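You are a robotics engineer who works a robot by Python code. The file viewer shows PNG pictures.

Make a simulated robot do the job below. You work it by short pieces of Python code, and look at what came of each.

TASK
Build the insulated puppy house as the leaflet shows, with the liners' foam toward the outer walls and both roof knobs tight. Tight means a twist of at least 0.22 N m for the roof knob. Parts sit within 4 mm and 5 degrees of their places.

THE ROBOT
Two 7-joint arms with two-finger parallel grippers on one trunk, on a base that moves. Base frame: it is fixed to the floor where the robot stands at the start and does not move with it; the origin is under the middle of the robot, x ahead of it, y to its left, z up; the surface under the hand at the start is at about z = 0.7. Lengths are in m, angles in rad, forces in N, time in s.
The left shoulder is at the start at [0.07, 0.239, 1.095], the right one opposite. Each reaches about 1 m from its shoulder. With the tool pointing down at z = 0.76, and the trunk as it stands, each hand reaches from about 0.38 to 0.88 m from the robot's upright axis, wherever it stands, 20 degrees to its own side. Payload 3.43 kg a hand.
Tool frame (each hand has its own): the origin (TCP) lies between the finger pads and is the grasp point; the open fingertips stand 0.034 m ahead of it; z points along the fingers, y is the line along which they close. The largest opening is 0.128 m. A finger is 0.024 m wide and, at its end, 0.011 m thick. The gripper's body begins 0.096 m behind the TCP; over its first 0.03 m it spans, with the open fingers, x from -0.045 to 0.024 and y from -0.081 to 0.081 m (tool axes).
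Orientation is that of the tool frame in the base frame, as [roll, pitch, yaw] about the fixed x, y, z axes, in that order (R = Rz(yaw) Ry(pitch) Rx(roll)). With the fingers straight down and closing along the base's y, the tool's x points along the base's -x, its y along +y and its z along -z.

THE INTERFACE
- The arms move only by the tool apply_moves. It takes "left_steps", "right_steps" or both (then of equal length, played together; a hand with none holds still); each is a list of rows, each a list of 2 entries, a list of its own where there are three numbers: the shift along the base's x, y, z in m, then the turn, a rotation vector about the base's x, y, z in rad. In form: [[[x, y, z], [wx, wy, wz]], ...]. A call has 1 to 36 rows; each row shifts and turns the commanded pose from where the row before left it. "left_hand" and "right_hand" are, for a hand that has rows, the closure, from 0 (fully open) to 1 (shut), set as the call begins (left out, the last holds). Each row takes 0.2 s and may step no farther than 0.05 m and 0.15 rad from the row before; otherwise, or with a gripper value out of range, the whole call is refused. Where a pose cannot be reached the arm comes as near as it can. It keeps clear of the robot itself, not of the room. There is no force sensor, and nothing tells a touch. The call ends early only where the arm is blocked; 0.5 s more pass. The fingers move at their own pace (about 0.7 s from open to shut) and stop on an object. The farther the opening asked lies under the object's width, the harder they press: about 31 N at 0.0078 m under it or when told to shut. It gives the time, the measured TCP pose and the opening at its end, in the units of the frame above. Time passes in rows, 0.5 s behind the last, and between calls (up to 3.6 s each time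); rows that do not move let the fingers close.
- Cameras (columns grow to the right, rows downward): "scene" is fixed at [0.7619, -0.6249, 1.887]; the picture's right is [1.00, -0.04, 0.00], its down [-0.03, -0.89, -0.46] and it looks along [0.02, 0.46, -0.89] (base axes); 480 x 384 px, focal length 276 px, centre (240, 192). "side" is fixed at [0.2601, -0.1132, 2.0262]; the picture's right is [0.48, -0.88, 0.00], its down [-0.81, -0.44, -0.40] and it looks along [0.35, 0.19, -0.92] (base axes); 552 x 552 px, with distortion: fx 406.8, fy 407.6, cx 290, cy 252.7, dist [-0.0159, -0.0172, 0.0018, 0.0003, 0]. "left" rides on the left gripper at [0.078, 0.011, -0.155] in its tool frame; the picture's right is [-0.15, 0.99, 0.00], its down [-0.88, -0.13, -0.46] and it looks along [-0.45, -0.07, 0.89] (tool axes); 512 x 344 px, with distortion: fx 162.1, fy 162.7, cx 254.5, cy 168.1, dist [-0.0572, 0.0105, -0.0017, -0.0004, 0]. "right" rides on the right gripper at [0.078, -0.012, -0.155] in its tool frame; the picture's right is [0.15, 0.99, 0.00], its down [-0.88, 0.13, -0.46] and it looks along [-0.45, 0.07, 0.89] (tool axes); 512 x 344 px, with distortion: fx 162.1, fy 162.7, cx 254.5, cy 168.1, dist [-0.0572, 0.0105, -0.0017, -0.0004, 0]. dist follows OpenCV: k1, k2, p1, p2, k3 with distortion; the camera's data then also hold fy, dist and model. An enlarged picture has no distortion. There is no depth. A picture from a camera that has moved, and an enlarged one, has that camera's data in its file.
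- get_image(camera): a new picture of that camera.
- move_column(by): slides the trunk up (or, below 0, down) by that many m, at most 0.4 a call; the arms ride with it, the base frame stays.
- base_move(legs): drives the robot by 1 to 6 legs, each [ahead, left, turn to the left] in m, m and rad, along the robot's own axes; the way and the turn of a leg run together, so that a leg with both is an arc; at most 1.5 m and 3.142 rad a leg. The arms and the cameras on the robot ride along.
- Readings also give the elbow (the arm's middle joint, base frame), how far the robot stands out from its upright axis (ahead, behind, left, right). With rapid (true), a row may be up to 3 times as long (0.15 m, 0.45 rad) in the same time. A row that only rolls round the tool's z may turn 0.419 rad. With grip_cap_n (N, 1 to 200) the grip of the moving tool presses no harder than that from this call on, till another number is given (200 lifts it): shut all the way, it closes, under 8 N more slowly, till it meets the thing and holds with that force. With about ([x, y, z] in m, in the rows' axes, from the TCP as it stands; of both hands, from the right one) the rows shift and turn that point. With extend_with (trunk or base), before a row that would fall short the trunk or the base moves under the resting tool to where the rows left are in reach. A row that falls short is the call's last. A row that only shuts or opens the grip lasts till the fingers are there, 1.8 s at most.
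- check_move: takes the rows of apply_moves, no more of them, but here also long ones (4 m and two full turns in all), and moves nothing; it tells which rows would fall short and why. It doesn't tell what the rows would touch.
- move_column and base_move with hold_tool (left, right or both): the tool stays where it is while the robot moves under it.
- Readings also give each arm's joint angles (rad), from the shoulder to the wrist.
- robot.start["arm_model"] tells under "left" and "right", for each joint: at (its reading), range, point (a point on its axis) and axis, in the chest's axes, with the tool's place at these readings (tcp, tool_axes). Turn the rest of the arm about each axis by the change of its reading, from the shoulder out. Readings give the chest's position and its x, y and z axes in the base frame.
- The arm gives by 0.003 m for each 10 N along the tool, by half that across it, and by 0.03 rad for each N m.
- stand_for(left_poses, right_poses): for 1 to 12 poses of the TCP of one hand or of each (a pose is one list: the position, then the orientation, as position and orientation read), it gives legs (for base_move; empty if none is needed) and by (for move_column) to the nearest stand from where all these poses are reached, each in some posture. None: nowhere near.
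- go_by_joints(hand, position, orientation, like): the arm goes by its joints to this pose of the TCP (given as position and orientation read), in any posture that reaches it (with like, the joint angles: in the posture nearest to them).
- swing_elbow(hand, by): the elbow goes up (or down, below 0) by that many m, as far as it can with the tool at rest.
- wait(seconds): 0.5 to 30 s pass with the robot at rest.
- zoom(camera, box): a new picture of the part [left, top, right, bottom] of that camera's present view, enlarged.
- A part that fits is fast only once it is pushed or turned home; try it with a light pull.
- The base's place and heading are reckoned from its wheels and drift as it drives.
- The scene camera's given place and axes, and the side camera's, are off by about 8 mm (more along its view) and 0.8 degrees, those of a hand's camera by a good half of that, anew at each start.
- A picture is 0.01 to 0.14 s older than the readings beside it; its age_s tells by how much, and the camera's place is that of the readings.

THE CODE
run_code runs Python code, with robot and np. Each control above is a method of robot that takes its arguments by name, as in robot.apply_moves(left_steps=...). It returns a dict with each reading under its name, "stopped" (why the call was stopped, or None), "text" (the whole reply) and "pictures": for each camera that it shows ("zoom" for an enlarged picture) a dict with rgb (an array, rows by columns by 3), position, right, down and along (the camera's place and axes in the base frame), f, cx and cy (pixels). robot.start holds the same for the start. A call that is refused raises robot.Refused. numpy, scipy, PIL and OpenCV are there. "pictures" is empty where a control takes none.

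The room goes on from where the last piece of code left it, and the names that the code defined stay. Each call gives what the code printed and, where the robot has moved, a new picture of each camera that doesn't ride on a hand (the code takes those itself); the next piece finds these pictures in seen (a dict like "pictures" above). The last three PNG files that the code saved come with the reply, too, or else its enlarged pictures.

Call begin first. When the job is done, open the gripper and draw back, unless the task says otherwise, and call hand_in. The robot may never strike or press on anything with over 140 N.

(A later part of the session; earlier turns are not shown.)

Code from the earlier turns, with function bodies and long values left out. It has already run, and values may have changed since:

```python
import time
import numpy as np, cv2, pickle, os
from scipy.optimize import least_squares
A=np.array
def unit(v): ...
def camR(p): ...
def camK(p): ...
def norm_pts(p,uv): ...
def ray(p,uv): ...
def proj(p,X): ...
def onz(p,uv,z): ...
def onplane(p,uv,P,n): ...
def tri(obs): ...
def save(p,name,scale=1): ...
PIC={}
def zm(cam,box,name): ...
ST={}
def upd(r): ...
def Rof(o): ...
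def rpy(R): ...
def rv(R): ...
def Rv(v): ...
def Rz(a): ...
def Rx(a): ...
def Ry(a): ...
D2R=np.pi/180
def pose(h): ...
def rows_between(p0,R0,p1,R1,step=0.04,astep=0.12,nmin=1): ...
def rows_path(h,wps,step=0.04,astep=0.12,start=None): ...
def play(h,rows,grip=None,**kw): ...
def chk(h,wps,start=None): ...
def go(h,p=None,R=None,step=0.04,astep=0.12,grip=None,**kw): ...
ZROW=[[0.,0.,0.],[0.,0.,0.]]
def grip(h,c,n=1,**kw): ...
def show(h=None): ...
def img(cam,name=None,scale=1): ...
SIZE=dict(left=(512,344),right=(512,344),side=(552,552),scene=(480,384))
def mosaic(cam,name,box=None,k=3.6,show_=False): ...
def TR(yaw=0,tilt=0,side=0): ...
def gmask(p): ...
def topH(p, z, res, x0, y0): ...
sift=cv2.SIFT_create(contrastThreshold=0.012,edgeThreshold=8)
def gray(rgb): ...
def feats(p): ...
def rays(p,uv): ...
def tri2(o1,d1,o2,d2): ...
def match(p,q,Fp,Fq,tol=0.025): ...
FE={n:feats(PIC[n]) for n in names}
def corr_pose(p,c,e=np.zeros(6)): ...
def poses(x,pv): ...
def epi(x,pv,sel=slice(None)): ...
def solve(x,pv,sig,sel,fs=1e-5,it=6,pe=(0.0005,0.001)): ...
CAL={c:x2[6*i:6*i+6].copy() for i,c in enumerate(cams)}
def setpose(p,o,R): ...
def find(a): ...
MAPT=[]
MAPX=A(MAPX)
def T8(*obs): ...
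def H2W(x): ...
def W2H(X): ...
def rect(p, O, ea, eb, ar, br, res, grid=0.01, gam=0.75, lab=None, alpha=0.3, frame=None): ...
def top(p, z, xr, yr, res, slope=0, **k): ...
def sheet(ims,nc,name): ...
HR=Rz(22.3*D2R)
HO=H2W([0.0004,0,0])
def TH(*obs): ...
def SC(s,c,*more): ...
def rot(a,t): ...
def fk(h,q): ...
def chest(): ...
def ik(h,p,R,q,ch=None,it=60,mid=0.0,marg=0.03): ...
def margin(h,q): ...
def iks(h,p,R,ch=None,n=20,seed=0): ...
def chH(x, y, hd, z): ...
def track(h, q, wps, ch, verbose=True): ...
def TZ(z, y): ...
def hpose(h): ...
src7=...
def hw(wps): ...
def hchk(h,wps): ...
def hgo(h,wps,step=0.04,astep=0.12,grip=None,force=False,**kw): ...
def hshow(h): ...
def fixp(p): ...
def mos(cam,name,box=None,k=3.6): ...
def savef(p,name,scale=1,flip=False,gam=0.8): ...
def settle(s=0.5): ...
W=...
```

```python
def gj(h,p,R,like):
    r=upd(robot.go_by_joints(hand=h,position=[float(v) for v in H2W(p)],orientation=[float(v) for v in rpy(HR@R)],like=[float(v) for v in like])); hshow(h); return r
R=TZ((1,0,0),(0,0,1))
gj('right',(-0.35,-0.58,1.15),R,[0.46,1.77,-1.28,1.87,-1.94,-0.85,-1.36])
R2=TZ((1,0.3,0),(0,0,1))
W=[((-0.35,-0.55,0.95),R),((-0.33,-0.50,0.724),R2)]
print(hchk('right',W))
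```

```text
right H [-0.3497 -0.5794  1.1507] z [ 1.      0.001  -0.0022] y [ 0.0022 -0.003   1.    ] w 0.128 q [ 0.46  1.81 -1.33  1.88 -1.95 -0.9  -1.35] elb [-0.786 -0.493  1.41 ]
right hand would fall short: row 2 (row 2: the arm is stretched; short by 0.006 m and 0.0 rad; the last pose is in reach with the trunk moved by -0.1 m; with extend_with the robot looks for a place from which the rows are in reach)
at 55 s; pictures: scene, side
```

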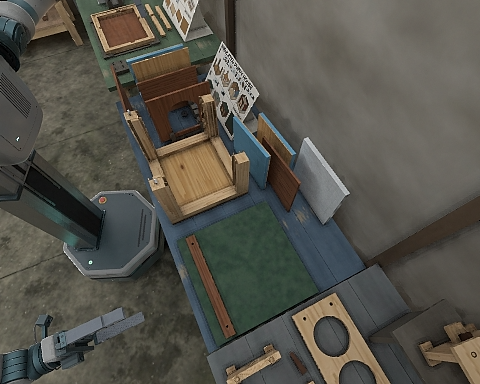

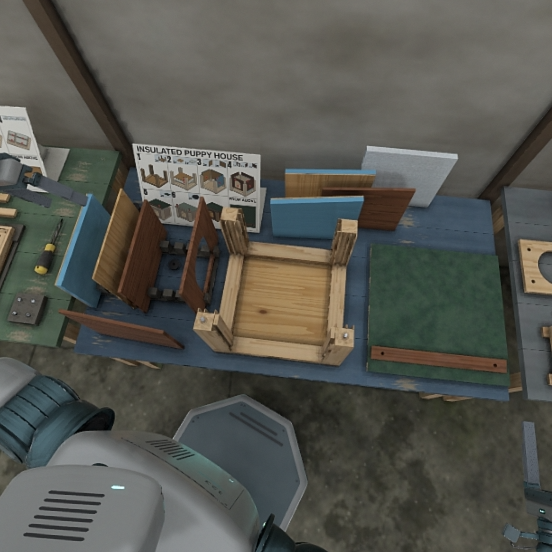

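```python
R2=TZ((1,0.5,0),(0,0,1))
hgo('right',[((-0.35,-0.55,0.95),R),((-0.33,-0.42,0.724),R2)]); settle(); hshow('right')
p=mos('right','U1',box=[20,0,492,240]); print(W2H(p['position']))
def upright(p,name,scale=1,gam=0.7,az=None,el=0,fov=(100,90),f=600):
    if isinstance(p,str): p=PIC[p]
    a=HR.T@A(p['along']); az=np.arctan2(a[1],a[0]) if az is None else az*D2R
    al=HR@A([np.cos(az)*np.cos(el*D2R),np.sin(az)*np.cos(el*D2R),np.sin(el*D2R)]); r=HR@A([np.sin(az),-np.cos(az),0]); d=np.cross(al,r)
    w=int(2*f*np.tan(fov[0]*D2R/2)); h=int(2*f*np.tan(fov[1]*D2R/2))
    q=dict(position=p['position'],right=r,down=d,along=al,f=f,cx=w/2,cy=h/2,cam=p['cam'],name=name)
    Hm=camK(p)[0]@camR(p).T@camR(q)@np.linalg.inv(camK(q)[0])
    q['rgb']=cv2.warpPerspective(p['rgb'],Hm,(w,h),flags=cv2.WARP_INVERSE_MAP|cv2.INTER_CUBIC); PIC[name]=q; savef(q,name,scale,gam=gam); return q
upright('U1','a',az=0,el=-10,fov=(90,90));upright('U1','b',az=-8,el=0,fov=(75,20),f=1200);
```

```text
right H [-0.3319 -0.4203  0.7226] z [0.8947 0.4466 0.0048] y [-0.0052 -0.0004  1.    ] w 0.128 q [ 0.33  0.76 -1.58  0.57 -2.46 -1.51 -1.21] elb [-0.603 -0.399  1.029]
[-0.5008 -0.4198  0.7079]
at 59 s; pictures: scene, side, a.png, b.png
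```

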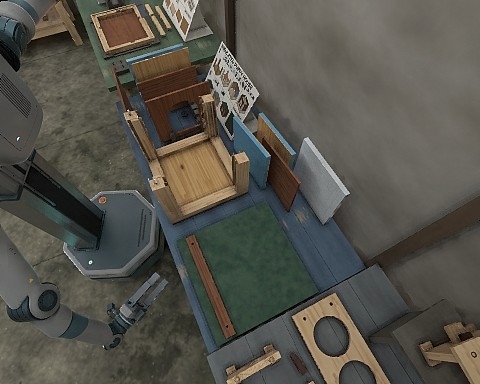

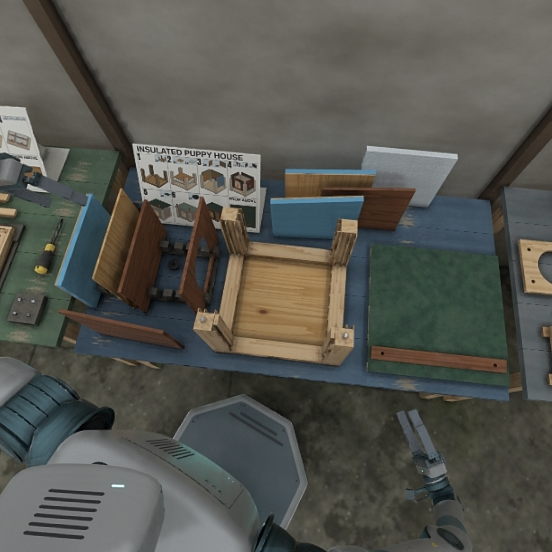

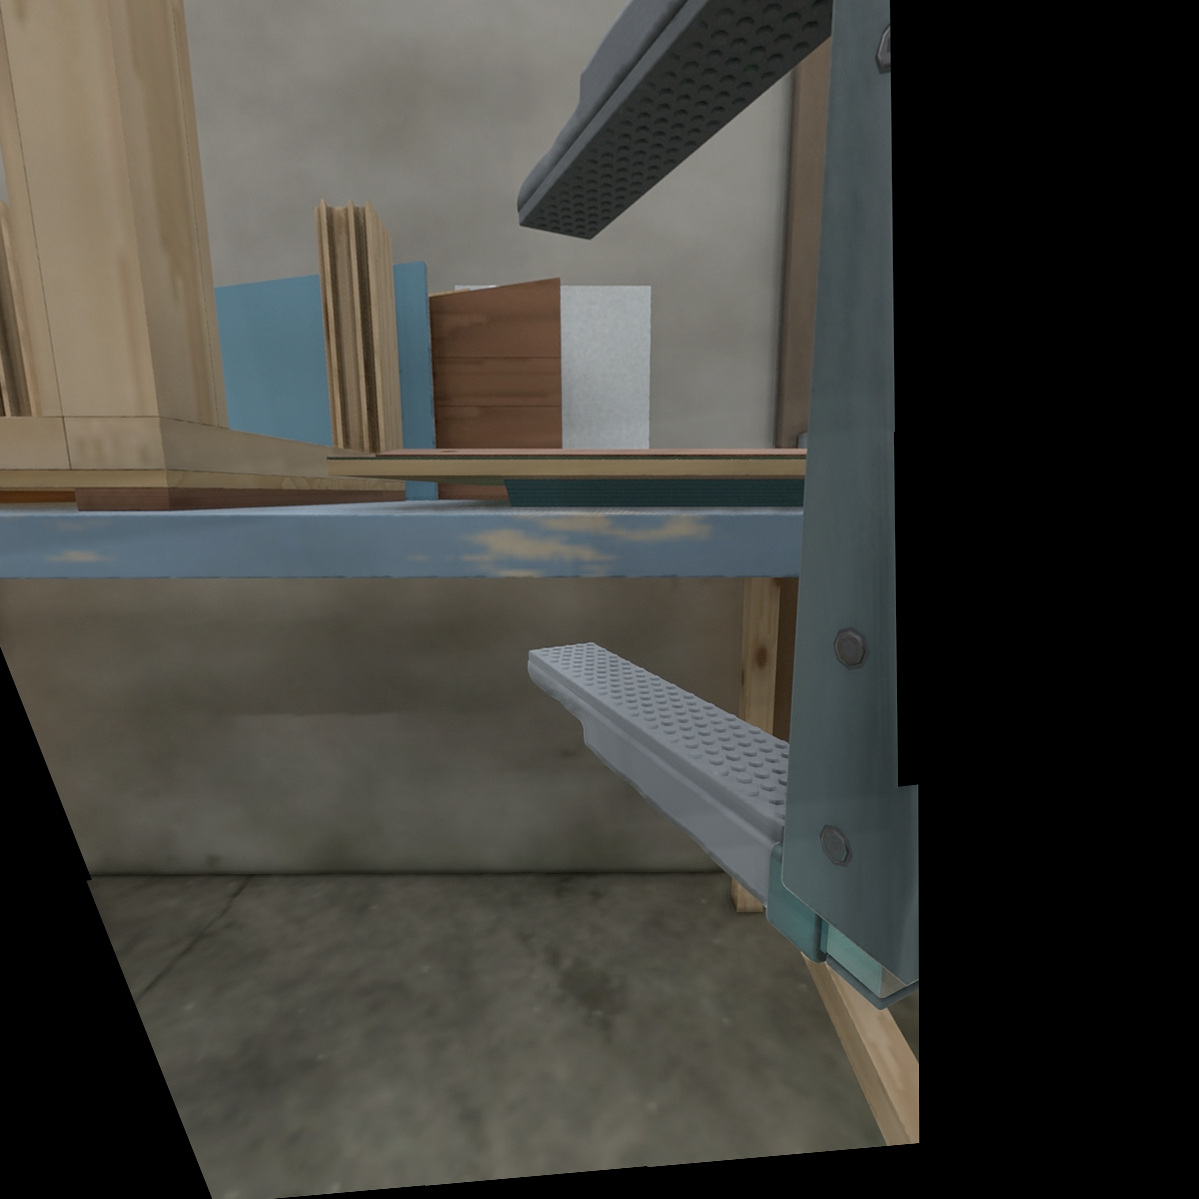

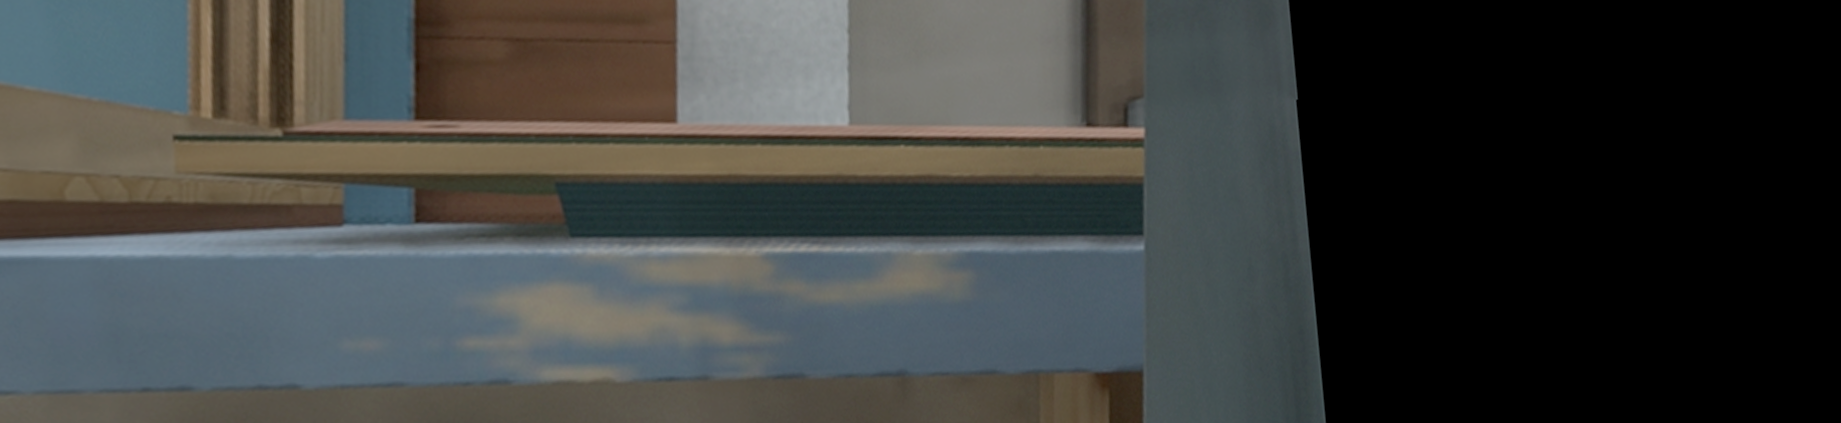

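```python
hgo('right',[((-0.33,-0.33,0.724),TZ((1,1.3,0),(0,0,1)))]); settle(); hshow('right')
p=mos('right','U2',box=[20,0,492,240]); upright('U2','a',az=30,el=-15,fov=(90,90))
hgo('right',[((-0.33,-0.42,0.724),R2),((-0.34,-0.53,0.724),TZ((1,0.05,0),(0,0,1)))]); settle(); hshow('right')
p=mos('right','U3',box=[20,0,492,240]); upright('U3','b',az=-20,el=-15,fov=(90,90))
sheet([rect(n,[-0.196,0,0],[0,1,0],[0,0,1],(-0.26,-0.76),(0.76,0.68),0.0003) for n in('U1','U2','U3')],1,'c')
```

```text
right H [-0.3271 -0.3307  0.7235] z [ 0.613   0.7901 -0.0042] y [0.001  0.0045 1.    ] w 0.128 q [ 0.52  0.69 -1.97  0.56 -2.57 -1.64 -1.24] elb [-0.541 -0.402  1.033]
right H [-0.3404 -0.5278  0.7245] z [ 0.9984  0.056  -0.0012] y [ 0.0014 -0.0029  1.    ] w 0.128 q [ 0.31  0.77 -1.62  0.52 -2.04 -1.43 -1.22] elb [-0.616 -0.398  1.031]
at 64 s; pictures: scene, side, a.png, b.png, c.png
```

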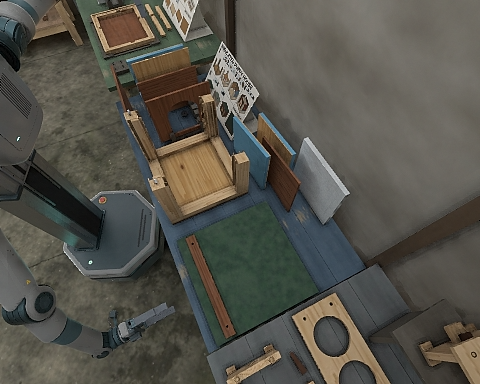

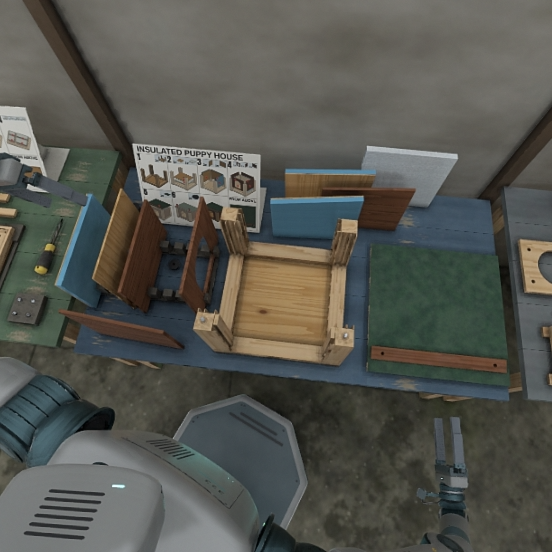

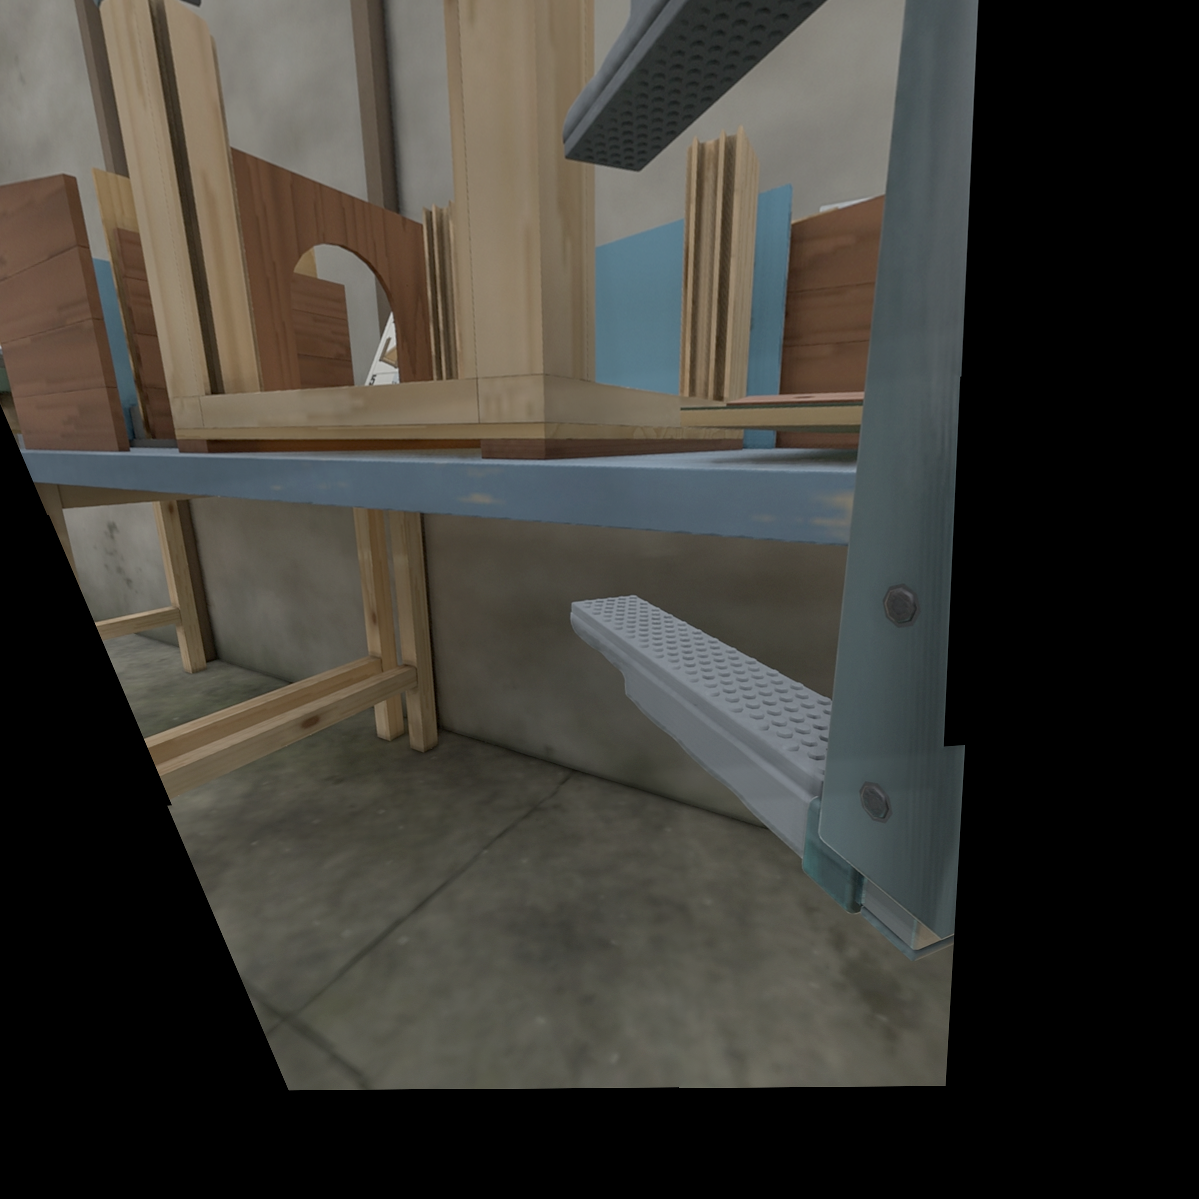

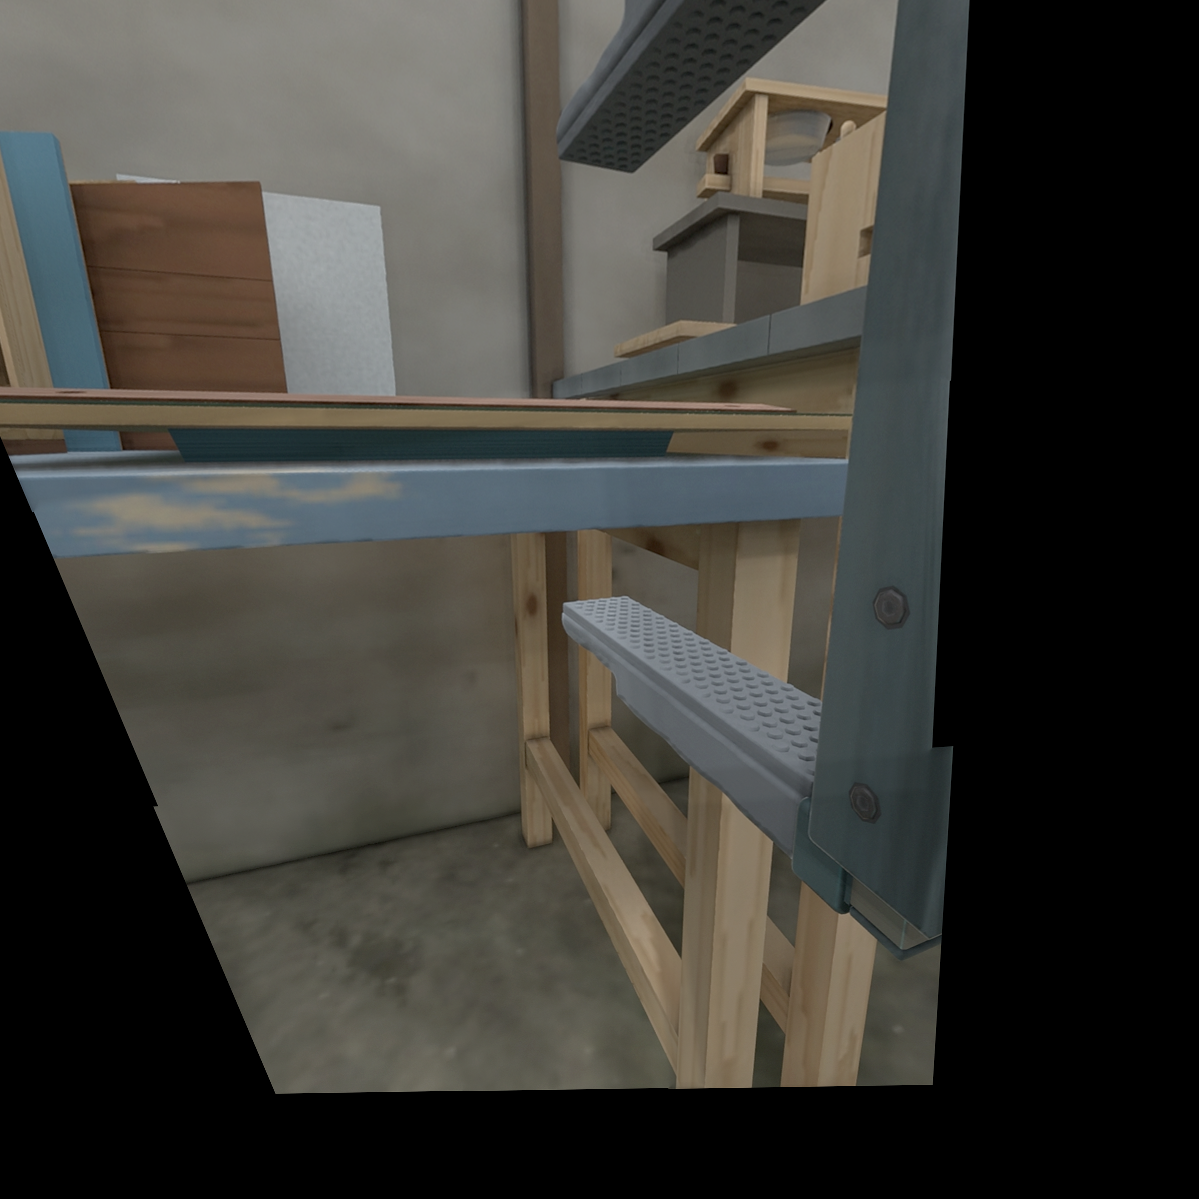

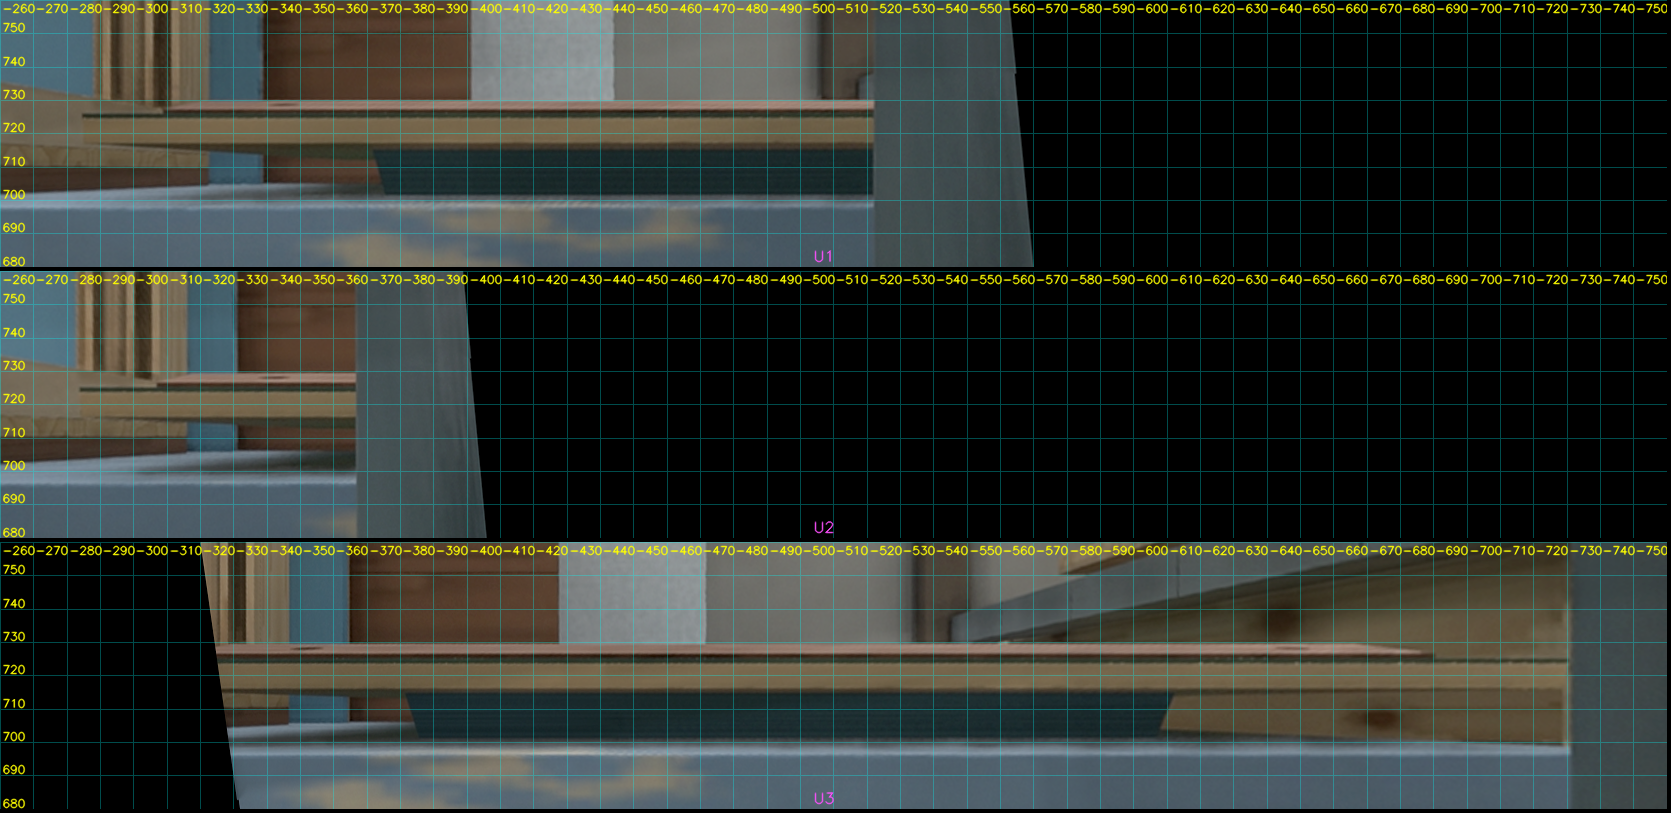

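```python
hgo('right',[((-0.35,-0.55,0.95),R),((-0.35,-0.58,1.2),R)]); hshow('right')
def tiltR(al,s): # right-side approach, s=+1: tool y up
    a=al*D2R; return TZ((0,np.cos(a),-np.sin(a)),s*A([0,np.sin(a),np.cos(a)]))
t=time.time()
for stand in [(-0.42,-0.3,20,1.38),(-0.40,-0.25,0,1.38)]:
  ch=chH(*stand)
  for s1 in (1,-1):
    Rp=TZ((0,0,-1),(s1,0,0))
    sols=iks('right',H2W((0.4335,-0.352,0.99)),HR@Rp,ch,n=14)
    for s2 in (1,-1):
        W=[((0.4335,-0.352,0.99),Rp),((0.4335,-0.352,1.1),Rp),((0.40,-0.352,1.33),Rp),((0.15,-0.2,1.38),tiltR(90,s2)),((0,-0.1,1.28),tiltR(45,s2)),((0,-0.08,0.96),tiltR(45,s2)),((0,-0.14,0.83),tiltR(18,s2)),((0,-0.22,0.85),tiltR(18,s2))]
        for q,P in sols[:4]:
            w,qe=track('right',q,W,ch,False); print(stand,s1,s2,q.round(2),round(w,3),qe.round(2))
print(time.time()-t)
```

```text
right H [-0.3512 -0.5819  1.1993] z [ 1.     -0.004   0.0008] y [-0.0008  0.001   1.    ] w 0.128 q [ 0.6   1.88 -1.35  1.93 -1.99 -0.82 -1.27] elb [-0.807 -0.475  1.434]
(-0.42, -0.3, 20, 1.38) 1 1 [ 1.42  0.46 -1.76  0.74 -1.47  1.3  -0.94] 0.153 [ 0.62  0.83 -1.69  1.79 -2.26 -0.25 -1.78]
(-0.42, -0.3, 20, 1.38) 1 1 [ 1.45 -0.17  1.87  0.74  1.41  1.27 -1.78] -0.421 [ 0.65  0.09  2.54  0.06  2.05  1.57 -2.97]
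(-0.42, -0.3, 20, 1.38) 1 1 [ 1.39 -0.18  1.7   0.74 -1.57 -1.34  1.36] -0.201 [ 1.13 -0.37  2.54  1.75 -0.79 -1.98 -1.67]
(-0.42, -0.3, 20, 1.38) 1 -1 [ 1.42  0.46 -1.76  0.74 -1.47  1.3  -0.94] 0.154 [ 0.66  0.83 -1.75  1.79 -2.16 -0.28  1.28]
(-0.42, -0.3, 20, 1.38) 1 -1 [ 1.45 -0.17  1.87  0.74  1.41  1.27 -1.78] -0.201 [ 1.13 -0.37  2.54  1.75  2.36  1.98 -1.67]
(-0.42, -0.3, 20, 1.38) 1 -1 [ 1.39 -0.18  1.7   0.74 -1.57 -1.34  1.36] -0.201 [ 1.13 -0.37  2.54  1.75 -0.79 -1.98  1.47]
(-0.42, -0.3, 20, 1.38) -1 1 [ 1.37  0.46 -1.61  0.74  1.54 -1.35 -0.94] 0.154 [ 0.51  0.83 -1.53  1.79  0.5   0.19  1.7 ]
(-0.42, -0.3, 20, 1.38) -1 1 [ 1.26  0.45 -1.27  0.74 -1.88  1.47  2.18] -0.301 [ 0.49  0.83 -1.5   1.79  0.41  0.19  1.78]
(-0.42, -0.3, 20, 1.38) -1 1 [ 1.39 -0.18  1.67  0.74 -1.55 -1.35 -1.79] -0.201 [ 1.13 -0.37  2.54  1.75 -0.79 -1.98 -1.67]
(-0.42, -0.3, 20, 1.38) -1 -1 [ 1.37  0.46 -1.61  0.74  1.54 -1.35 -0.94] 0.154 [ 0.43  0.83 -1.42  1.79  0.14  0.17 -1.12]
(-0.42, -0.3, 20, 1.38) -1 -1 [ 1.26  0.45 -1.27  0.74 -1.88  1.47  2.18] 0.154 [ 0.67  0.83 -1.75  1.79 -2.16 -0.28  1.28]
(-0.42, -0.3, 20, 1.38) -1 -1 [ 1.39 -0.18  1.67  0.74 -1.55 -1.35 -1.79] -0.421 [ 0.64  0.08  2.18  0.06 -0.73 -1.58 -2.97]
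3.6770434379577637
at 68 s; pictures: scene, side
```

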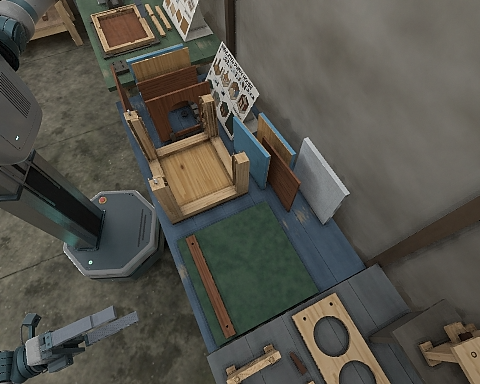

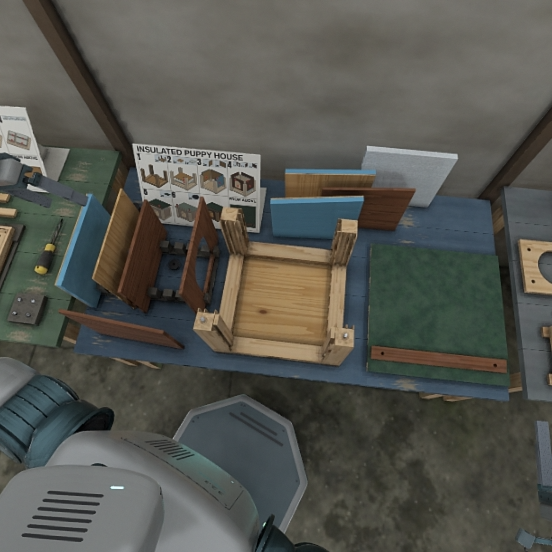

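```python
qa=upright('U2','ua',az=30,el=-15,fov=(90,90)); qb=upright('U3','ub',az=-20,el=-15,fov=(90,90))
for q,uv in[(qa,(575,772)),(qa,(440,730)),(qa,(700,810)),(qb,(190,883)),(qb,(500,817))]: print('wall foot',W2H(onz(q,uv,0.001)))
print('legs',W2H(onz(qb,(528,847),0)),W2H(onz(qa,(425,752),0)))
print('table back',W2H(onz(PIC['S0'],A((1587,301))/.8,0.7006)),W2H(onz(PIC['S0'],A((432,195))/.8,0.7006)))
M=W2H(MAPX); s=(M[:,0]>0.45); print(np.sort(M[s,0]).round(3)[-60:])
print('leaflet top',SC((439,119),(498,144)),SC((851,156),(629,325)),'bottom',SC((848,405),(530,491)))
print('nb table',SC((1634,257),(1041,922)), W2H(onz(PIC['S0'],A((1702,939))/.8,0.8)), W2H(onz(PIC['S0'],A((192,771))/.8,0.8)),W2H(onz(PIC['S0'],A((398,143))/.8,0.8)))
# gripper outline from the side camera / scene camera
p,Rr=hpose('right'); uv=proj(PIC['C0'],H2W(p-Rr[:,2]*0.1))[0]; print(uv)
def around(cam,X,half,name):
    P=robot.start['pictures'][cam] if cam in('side','scene') else robot.get_image(camera=cam)['pictures'][cam]
    P=dict(P); P['cam']=cam; P.pop('raw',None); fixp(P); uv=proj(P,H2W(X))[0]; W_,H_=SIZE[cam]; hx=half; hy=half*H_/W_
    u=np.clip(uv[0],hx,W_-hx); v=np.clip(uv[1],hy,H_-hy)
    z=robot.zoom(camera=cam,box=[int(u-hx),int(v-hy),int(u+hx),int(v+hy)])['pictures']['zoom']; z['cam']=cam; z['name']=name; PIC[name]=fixp(z); return z
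z=around('scene',p-Rr[:,2]*0.1,80,'g1'); savef('g1','a',2)
```

```text
wall foot [0.5117 0.2326 0.001 ]
wall foot [0.5085 0.6328 0.001 ]
wall foot [ 0.5168 -0.0563  0.001 ]
wall foot [ 0.5214 -0.1105  0.001 ]
wall foot [ 0.5243 -0.6265  0.001 ]
legs [ 0.4202 -0.6571  0.    ] [0.4111 0.5852 0.    ]
table back [ 0.4841 -0.7289  0.7006] [0.4738 0.6646 0.7006]
[0.458 0.459 0.46  0.462 0.466 0.469 0.469 0.473 0.483 0.485 0.489]
leaflet top (array([0.3941, 0.5374, 0.9653]), array([0.0003, 0.0003])) (array([0.3961, 0.118 , 0.9688]), array([0.0016, 0.0016])) bottom (array([0.2464, 0.1171, 0.7078]), array([0.0004, 0.0004]))
nb table (array([ 0.4836, -0.7359,  0.7994]), array([0.0006, 0.0006])) [-0.2356 -0.73    0.8   ] [-0.2457  0.6608  0.8   ] [0.4754 0.6684 0.8   ]
[ -69.3655 1710.9103]
at 68 s; pictures: ua.png, ub.png, a.png
```

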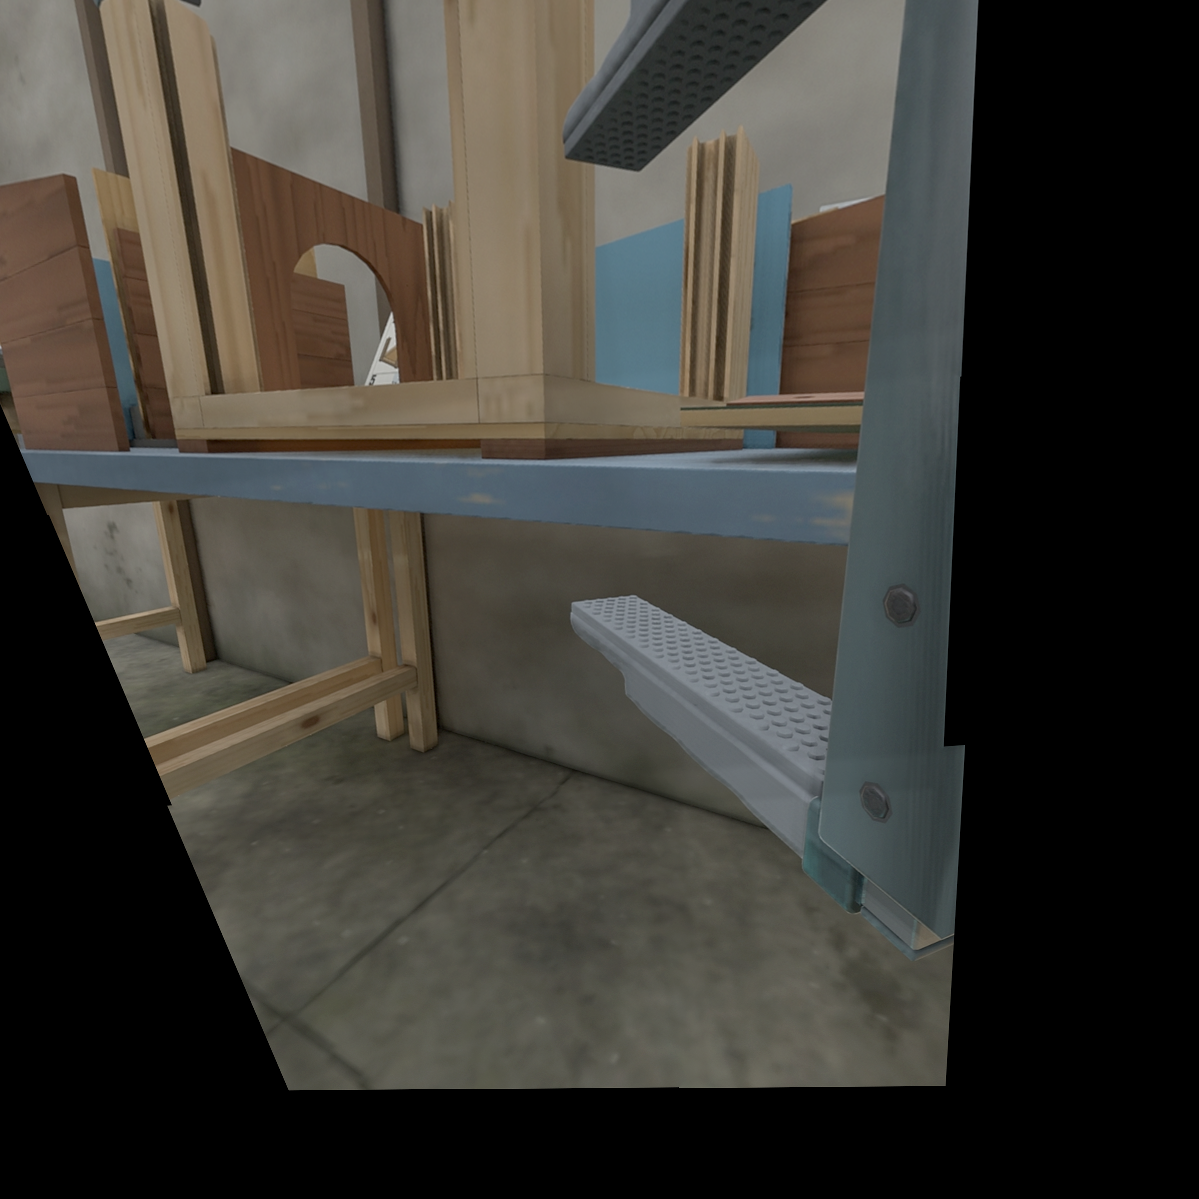

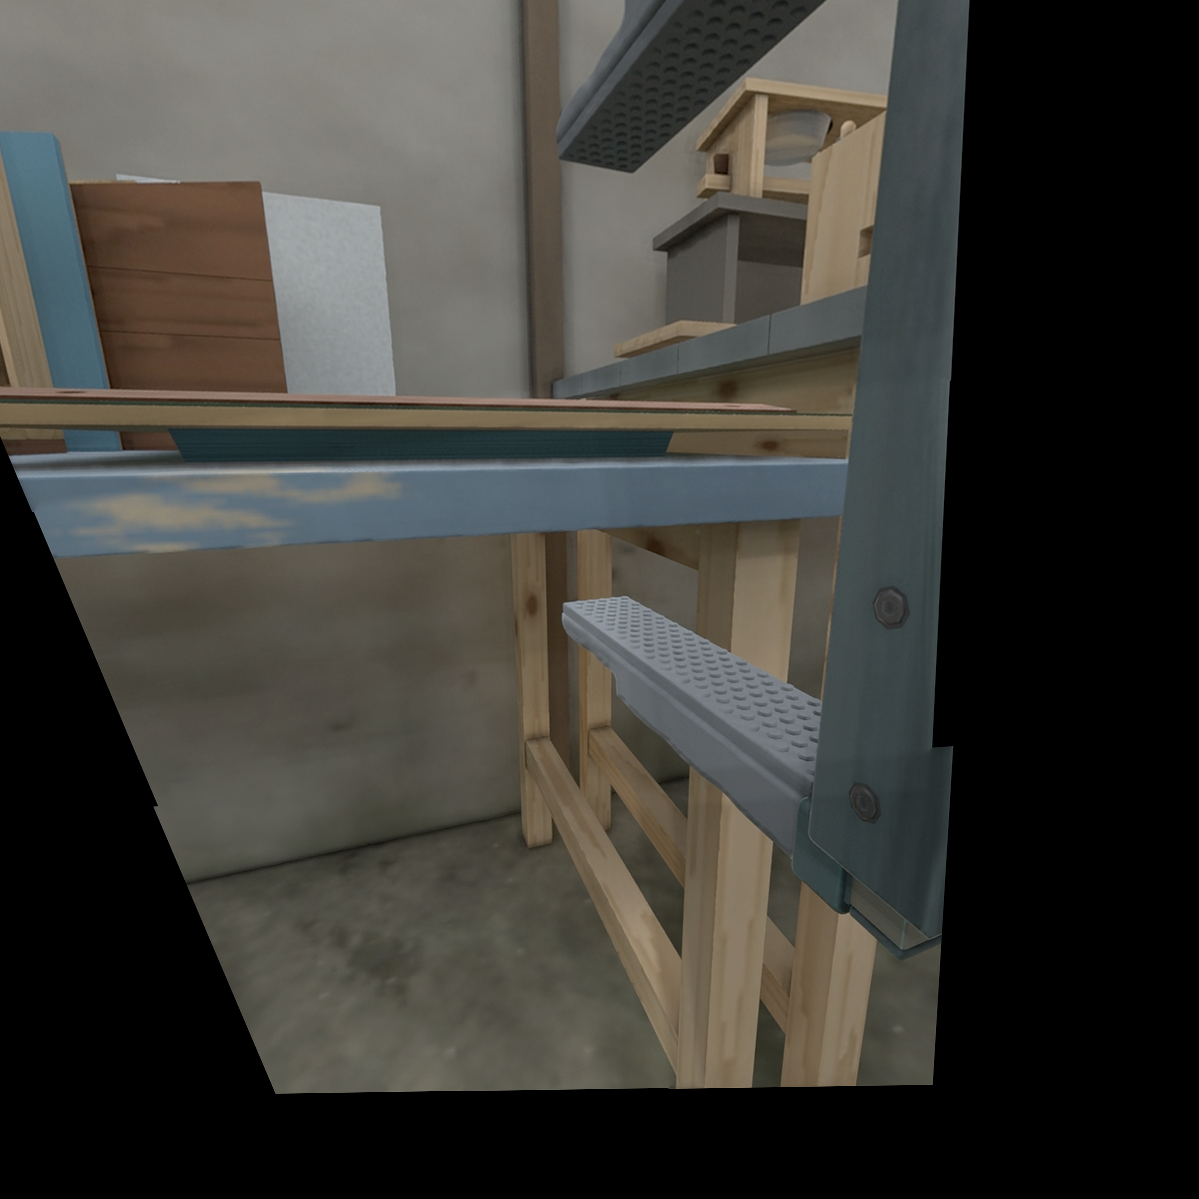

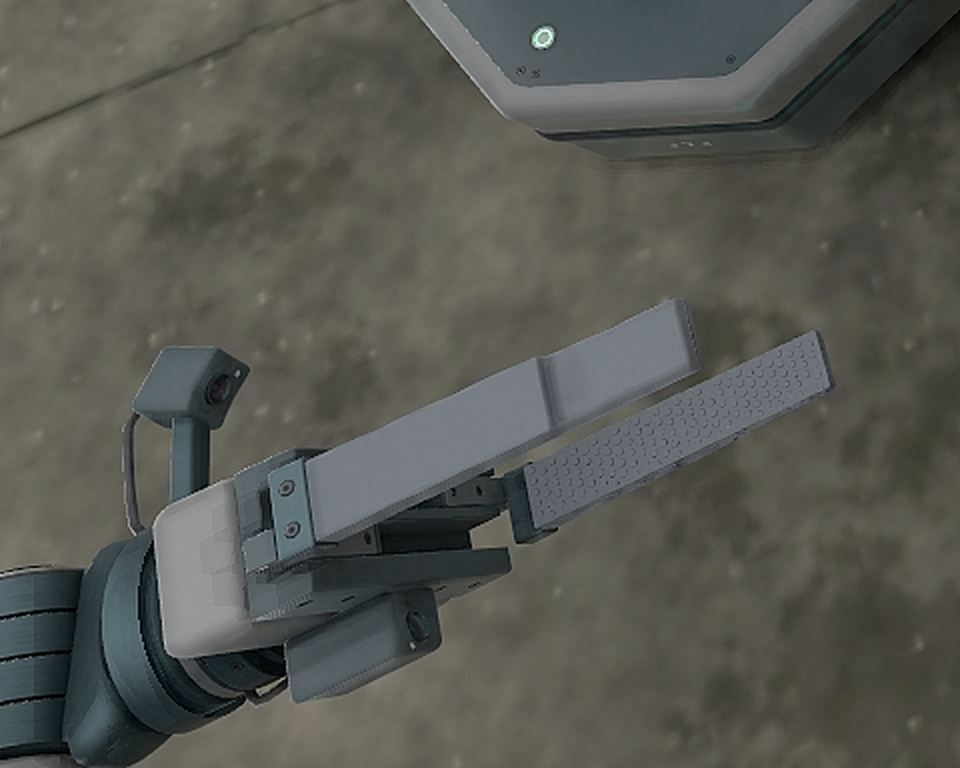

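```python
src8 = r'''
ODO=[np.zeros(3),np.eye(3)]
RAW={}
def conv():
    t,R=ODO
    for k,v in RAW.items():
        if k.endswith('_position') or k.endswith('_elbow') or k=='chest position': ST[k]=R@A(v,float)+t
        elif k.endswith('_orientation'): ST[k]=rpy(R@Rof(v))
        elif k=='chest axes': ST[k]=(R@A(v,float).T).T
        else: ST[k]=v
def upd(r):
    for k,v in r.items():
        if k not in('pictures','text'): RAW[k]=v
    conv()
    if r.get('stopped'): print('STOPPED:',r['stopped'])
    return r
def odorows(rows): return [[list(map(float,ODO[1].T@A(a))),list(map(float,ODO[1].T@A(b)))] for a,b in rows]
CMD={}
def play(h,rows,grip=None,**kw):
    r=None
    if 'about' in kw: kw['about']=[float(v) for v in ODO[1].T@A(kw['about'])]
    for i in range(0,len(rows),36):
        a={h+'_steps':odorows(rows[i:i+36])}
        if grip is not None: a[h+'_hand']=float(grip)
        r=upd(robot.apply_moves(**a,**kw))
        if r.get('stopped'): break
    return r
def chk(h,wps,start=None):
    return robot.check_move(**{h+'_steps':odorows(rows_path(h,wps,step=4,astep=1.5,start=start))})['text']
def gj(h,p,R,like):
    r=upd(robot.go_by_joints(hand=h,position=[float(v) for v in ODO[1].T@(H2W(p)-ODO[0])],orientation=[float(v) for v in rpy(ODO[1].T@HR@R)],like=[float(v) for v in like])); hshow(h); return r
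def relrows(h,d=(0,0,0),w=(0,0,0),about=None,step=0.02,astep=0.06,n=None):
    d=HR@A(d,float); w=HR@A(w,float); r0=np.zeros(3) if about is None else pose(h)[0]-H2W(about)
    if n is None: n=max(1,int(np.ceil((np.linalg.norm(d)+np.linalg.norm(np.cross(w,r0)))/step)),int(np.ceil(np.linalg.norm(w)/astep)))
    return [[d/n+Rv(w*(i+1)/n)@r0-Rv(w*i/n)@r0,w/n] for i in range(n)]
def rel(h,d=(0,0,0),w=(0,0,0),about=None,step=0.02,astep=0.06,n=None,grip=None,hold=1,**kw):
    r=play(h,relrows(h,d,w,about,step,astep,n)+[ZROW]*hold,grip,**kw)
    if r.get('stopped'): print(r['text']); raise RuntimeError('stopped')
    return r
def wid(w): return 1-w/0.128
def fixp(p):
    if 'raw' not in p:
        p['raw']=(A(p['position']),camR(p)); o,R=p['raw']; c=CAL[p['cam']]; o,R=o+R@c[:3],R@Rv(c[3:]); p['odo']=(o,R)
        if p['cam'] in('left','right'): o,R=ODO[1]@o+ODO[0],ODO[1]@R
        setpose(p,o,R)
    return p
def rawfeat(p):
    if 'F' not in p:
        k,d=sift.detectAndCompute(gray(p['rgb']),gmask(p)); p['F']=(A([q.pt for q in k])-0.25,np.sqrt(d/d.sum(1,keepdims=True)).astype(np.float32))
    return p['F']
def mapmatch(p,gate=30,groups=(0,1)):
    uv,d=rawfeat(p); sel=np.where(np.isin(MG[MI],groups))[0]; X=MAPX[MI[sel]]; Xc=(X-p['position'])@camR(p); ok=Xc[:,2]>0.08; sel=sel[ok]; Xc=Xc[ok]
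    pu=Xc[:,:2]/Xc[:,2:]*p['f']+[p['cx'],p['cy']]; h,w=p['rgb'].shape[:2]; ok=(pu[:,0]>-gate)&(pu[:,0]<w+gate)&(pu[:,1]>-gate)&(pu[:,1]<h+gate); sel=sel[ok]; pu=pu[ok].astype(np.float32)
    Sm=MD[sel]@d.T; u32=uv.astype(np.float32); Sm[(abs(pu[:,0,None]-u32[None,:,0])>gate)|(abs(pu[:,1,None]-u32[None,:,1])>gate)]=0
    j=Sm.argmax(1); s=Sm[np.arange(len(j)),j]; best={}
    for a,b,c in zip(MI[sel],j,s):
        if c>0.90 and c>best.get(a,(0,0))[1]: best[a]=(b,c)
    ids=A(list(best),int); return ids,uv[[best[a][0] for a in ids]]
def pnp(p,X,uv,prior=(0.02,0.03)):
    o0,R0=A(p['position']),camR(p); x=np.zeros(6); pr=A([prior[0]]*3+[prior[1]]*3)
    def f(x): Xc=(X-o0-x[:3])@(Rv(x[3:])@R0); return Xc[:,:2]/Xc[:,2:]*p['f']+[p['cx'],p['cy']]-uv
    for sig in (10,10,5,3,2,1,1,0.6,0.6,0.6):
        r=f(x); w=np.repeat(1/(1+(r**2).sum(1)/sig**2)**2/0.6**2,2); J=np.stack([((f(x+1e-6*e)-r)/1e-6).ravel() for e in np.eye(6)],1)
        Hh=J.T@(J*w[:,None])+np.diag(1/pr**2); x=x-np.linalg.solve(Hh,J.T@(w*r.ravel())+x/pr**2)
    r=np.linalg.norm(f(x),axis=1); return o0+x[:3],Rv(x[3:])@R0,x,r,np.sqrt(np.diag(np.linalg.inv(Hh)))
def reg(p,gate=25,groups=(0,1),prior=(0.002,0.004),apply=True):
    if isinstance(p,str): p=PIC[p]
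    ids,uv=mapmatch(p,gate,groups); o,R,x,r,sd=pnp(p,MAPX[ids],uv,prior)
    print('reg',p.get('name'),'n',len(ids),'inl',[(g,int(((r<1.2)&(MG[ids]==g)).sum()),int((MG[ids]==g).sum())) for g in groups],'d mm',(HR.T@x[:3]*1000).round(1),'mrad',(HR.T@x[3:]*1000).round(1),'sd',(sd*1000).round(1))
    if apply: setpose(p,o,R); p['reg']=True
    return p
def fitodo(ns):
    ps=[PIC[n] for n in ns]
    def f(x):
        R=Rz(x[2]); t=A([x[0],x[1],0]); return np.concatenate([np.r_[(R@p['odo'][0]+t-p['position'])/0.0007,rv(R@p['odo'][1]@camR(p).T)/0.0015] for p in ps])
    s=least_squares(f,np.zeros(3)); ODO[0]=A([s.x[0],s.x[1],0]); ODO[1]=Rz(s.x[2]); conv(); print('odo',s.x.round(4),'res',s.fun.reshape(-1,6).round(1))
def base():
    x,y,a=RAW['robot x, y, heading']; p=W2H(ODO[1]@A([x,y,0])+ODO[0]); return A([p[0],p[1],(a+rv(ODO[1])[2]-rv(HR)[2])/D2R])
def drive(x,y,hd,**kw):
    b=base(); d=Rz(-b[2]*D2R)@A([x-b[0],y-b[1],0]); legs=[[float(d[0]),float(d[1]),0.]] if np.linalg.norm(d)>0.003 else []
    if abs(hd-b[2])>0.3: legs.append([0.,0.,float((hd-b[2])*D2R)])
    r=upd(robot.base_move(legs=legs,**kw)); print('base',base().round(3),r.get('stopped')); return r
'''
open('reg.py','w').write(src8)
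RAW0=dict(ST); exec(src8); RAW.update(RAW0); conv()
MI=np.concatenate([[i]*len(tk) for i,tk in enumerate(MAPT)]); MD=np.vstack([FE[a][1][j] for tk in MAPT for a,j in tk])
M=W2H(MAPX); MG=np.full(len(M),2)
MG[(M[:,2]<0.704)|(M[:,1]>0.67)|(M[:,1]<-0.735)|((M[:,0]>0.235)&(M[:,1]>0.11)&(M[:,1]<0.545))]=0
MG[(abs(M[:,0])<0.195)&(abs(M[:,1])<0.205)&(M[:,2]>0.706)]=1
b0=W2H([0,0,0]); MG[(np.linalg.norm(M[:,:2]-b0[:2],axis=1)<0.42)&(M[:,2]>0.02)&(M[:,2]<0.69)]=2
MG[(M[:,0]<-0.25)&(M[:,2]>0.02)&(abs(M[:,1])<0.7)]=2
print(np.bincount(MG),len(MI)); pickle.dump((MAPX,MG,MI,MD,HO,HR),open('map.pkl','wb'))
for n in('U1','U2','R3'): t=time.time(); reg(n,apply=(n!='R3')); print(time.time()-t)
print(base()); hshow('left'); hshow('right')
# travel poses
Rt=TZ((0,0,-1),(np.cos(-42*D2R),np.sin(-42*D2R),0))
for q,P in iks('right',H2W((-0.22,-0.42,1.25)),HR@Rt,n=14)[:5]: print(q.round(2),W2H(P[3]).round(2))
print(hchk('left',[((-0.05,0.35,1.28),TR(-22,0))]))
```

```text
[3273  949  393] 22197
reg U1 n 29 inl [(0, 0, 3), (1, 1, 26)] d mm [ 1.1 -1.7 -1.9] mrad [-2.1  4.  -4.7] sd [1.7 1.8 1.5 3.2 3.5 2.6]
3.9407272338867188
reg U2 n 39 inl [(0, 1, 11), (1, 0, 28)] d mm [ 0.1 -0.1  0.2] mrad [ 1.  -0.7 -0.7] sd [1.9 2.  1.9 2.9 3.9 2.6]
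1.7795732021331787
reg R3 n 1133 inl [(0, 575, 676), (1, 321, 457)] d mm [0.  0.1 0.1] mrad [-0.1  0.1 -0. ] sd [0.1 0.1 0.1 0.1 0.3 0.1]
3.8794362545013428
[ -0.5767   0.1384 -22.0708]
left H [0.0403 0.5353 1.2202] z [ 0.1401 -0.4278 -0.8929] y [ 0.1089  0.903  -0.4156] w 0.1281 q [-0.47  1.33  0.96  1.81  1.8  -1.74  0.47] elb [-0.278  0.736  1.273]
right H [-0.3512 -0.5819  1.1993] z [ 1.     -0.004   0.0008] y [-0.0008  0.001   1.    ] w 0.128 q [ 0.6   1.88 -1.35  1.93 -1.99 -0.82 -1.27] elb [-0.807 -0.475  1.434]
[ 1.99  1.06 -1.75  1.86 -1.32  1.69 -0.43] [-0.54 -0.52  1.44]
[-0.59  2.32  0.52  1.86  2.12 -1.23  2.52] [-0.54 -0.46  1.58]
[ 2.36 -0.33  2.29  1.86  0.88  1.08 -2.3 ] [-0.28 -0.12  1.63]
every row is in reach
at 68 s; pictures: scene, side
```

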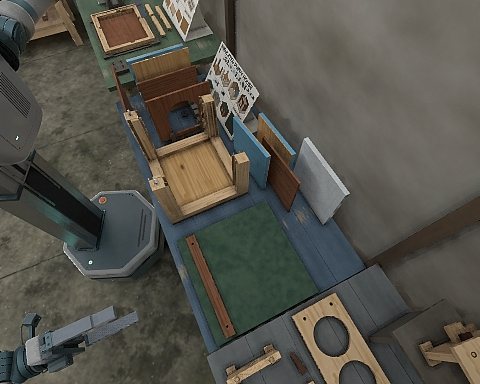

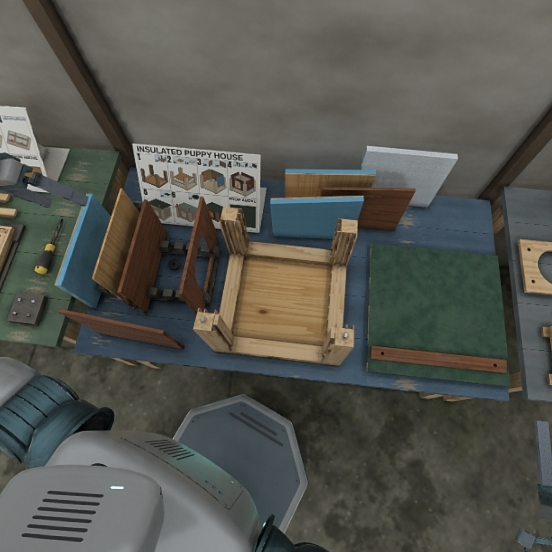

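```python
for n in('U1','U2'): setpose(PIC[n],*PIC[n]['odo'])
src8=src8.replace("if apply: setpose","if apply and (r<1.2).sum()>=20: setpose")
ns={}; exec(src8[src8.index('def reg('):src8.index('def fitodo')])
hgo('left',[((-0.05,0.35,1.28),TR(-22,0))]); hshow('left')
gj('right',(-0.22,-0.42,1.27),Rt,[1.99,1.06,-1.75,1.86,-1.32,1.69,-0.43])
drive(-0.577,0.138,20); drive(-0.5,-0.3,20); print(ST['stands out']); hshow('left'); hshow('right')
```

```text
Traceback (most recent call last):
  File "code28", line 1, in <module>
    for n in('U1','U2'): setpose(PIC[n],*PIC[n]['odo'])
                                         ~~~~~~^^^^^^^
KeyError: 'odo'
at 68 s; pictures: none, as the robot has not moved
```

```python
for n in('U1','U2'):
    o,R_=PIC[n]['raw']; c=CAL['right']; setpose(PIC[n],o+R_@c[:3],R_@Rv(c[3:]))
src8=src8.replace("if apply: setpose","if apply and (r<1.2).sum()>=20: setpose")
exec(src8[src8.index('def reg('):src8.index('def fitodo')])
hgo('left',[((-0.05,0.35,1.28),TR(-22,0))]); hshow('left')
gj('right',(-0.22,-0.42,1.27),Rt,[1.99,1.06,-1.75,1.86,-1.32,1.69,-0.43])
drive(-0.577,0.138,20); drive(-0.5,-0.3,20); print(ST['stands out']); hshow('left'); hshow('right')
```

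```text
left H [-0.0518  0.3495  1.2823] z [ 0.0021 -0.0002 -1.    ] y [0.3715 0.9284 0.0006] w 0.1281 q [-0.52  1.91  0.89  2.22  2.01 -1.66  0.9 ] elb [-0.177  0.662  1.476]
right H [-0.2191 -0.4208  1.2702] z [-0.0002 -0.0011 -1.    ] y [ 0.7425 -0.6698  0.0006] w 0.128 q [ 1.97  1.06 -1.65  1.85 -1.31  1.78 -0.42] elb [-0.538 -0.523  1.432]
base [-0.576  0.141 20.615] None
base [-0.496 -0.298 20.271] None
[0.622, 0.299, 0.717, 0.675]
left H [-0.2531  0.2128  1.2802] z [-0.0013  0.0034 -1.    ] y [-0.3536  0.9354  0.0036] w 0.1281 q [-0.52  1.9   0.9   2.22  2.01 -1.66  0.9 ] elb [-0.561  0.359  1.476]
right H [ 0.1429 -0.4698  1.2696] z [ 0.0006 -0.001  -1.    ] y [1.     0.008  0.0006] w 0.128 q [ 1.97  1.06 -1.65  1.85 -1.31  1.78 -0.42] elb [-0.021 -0.756  1.432]
at 81 s; pictures: scene, side
```

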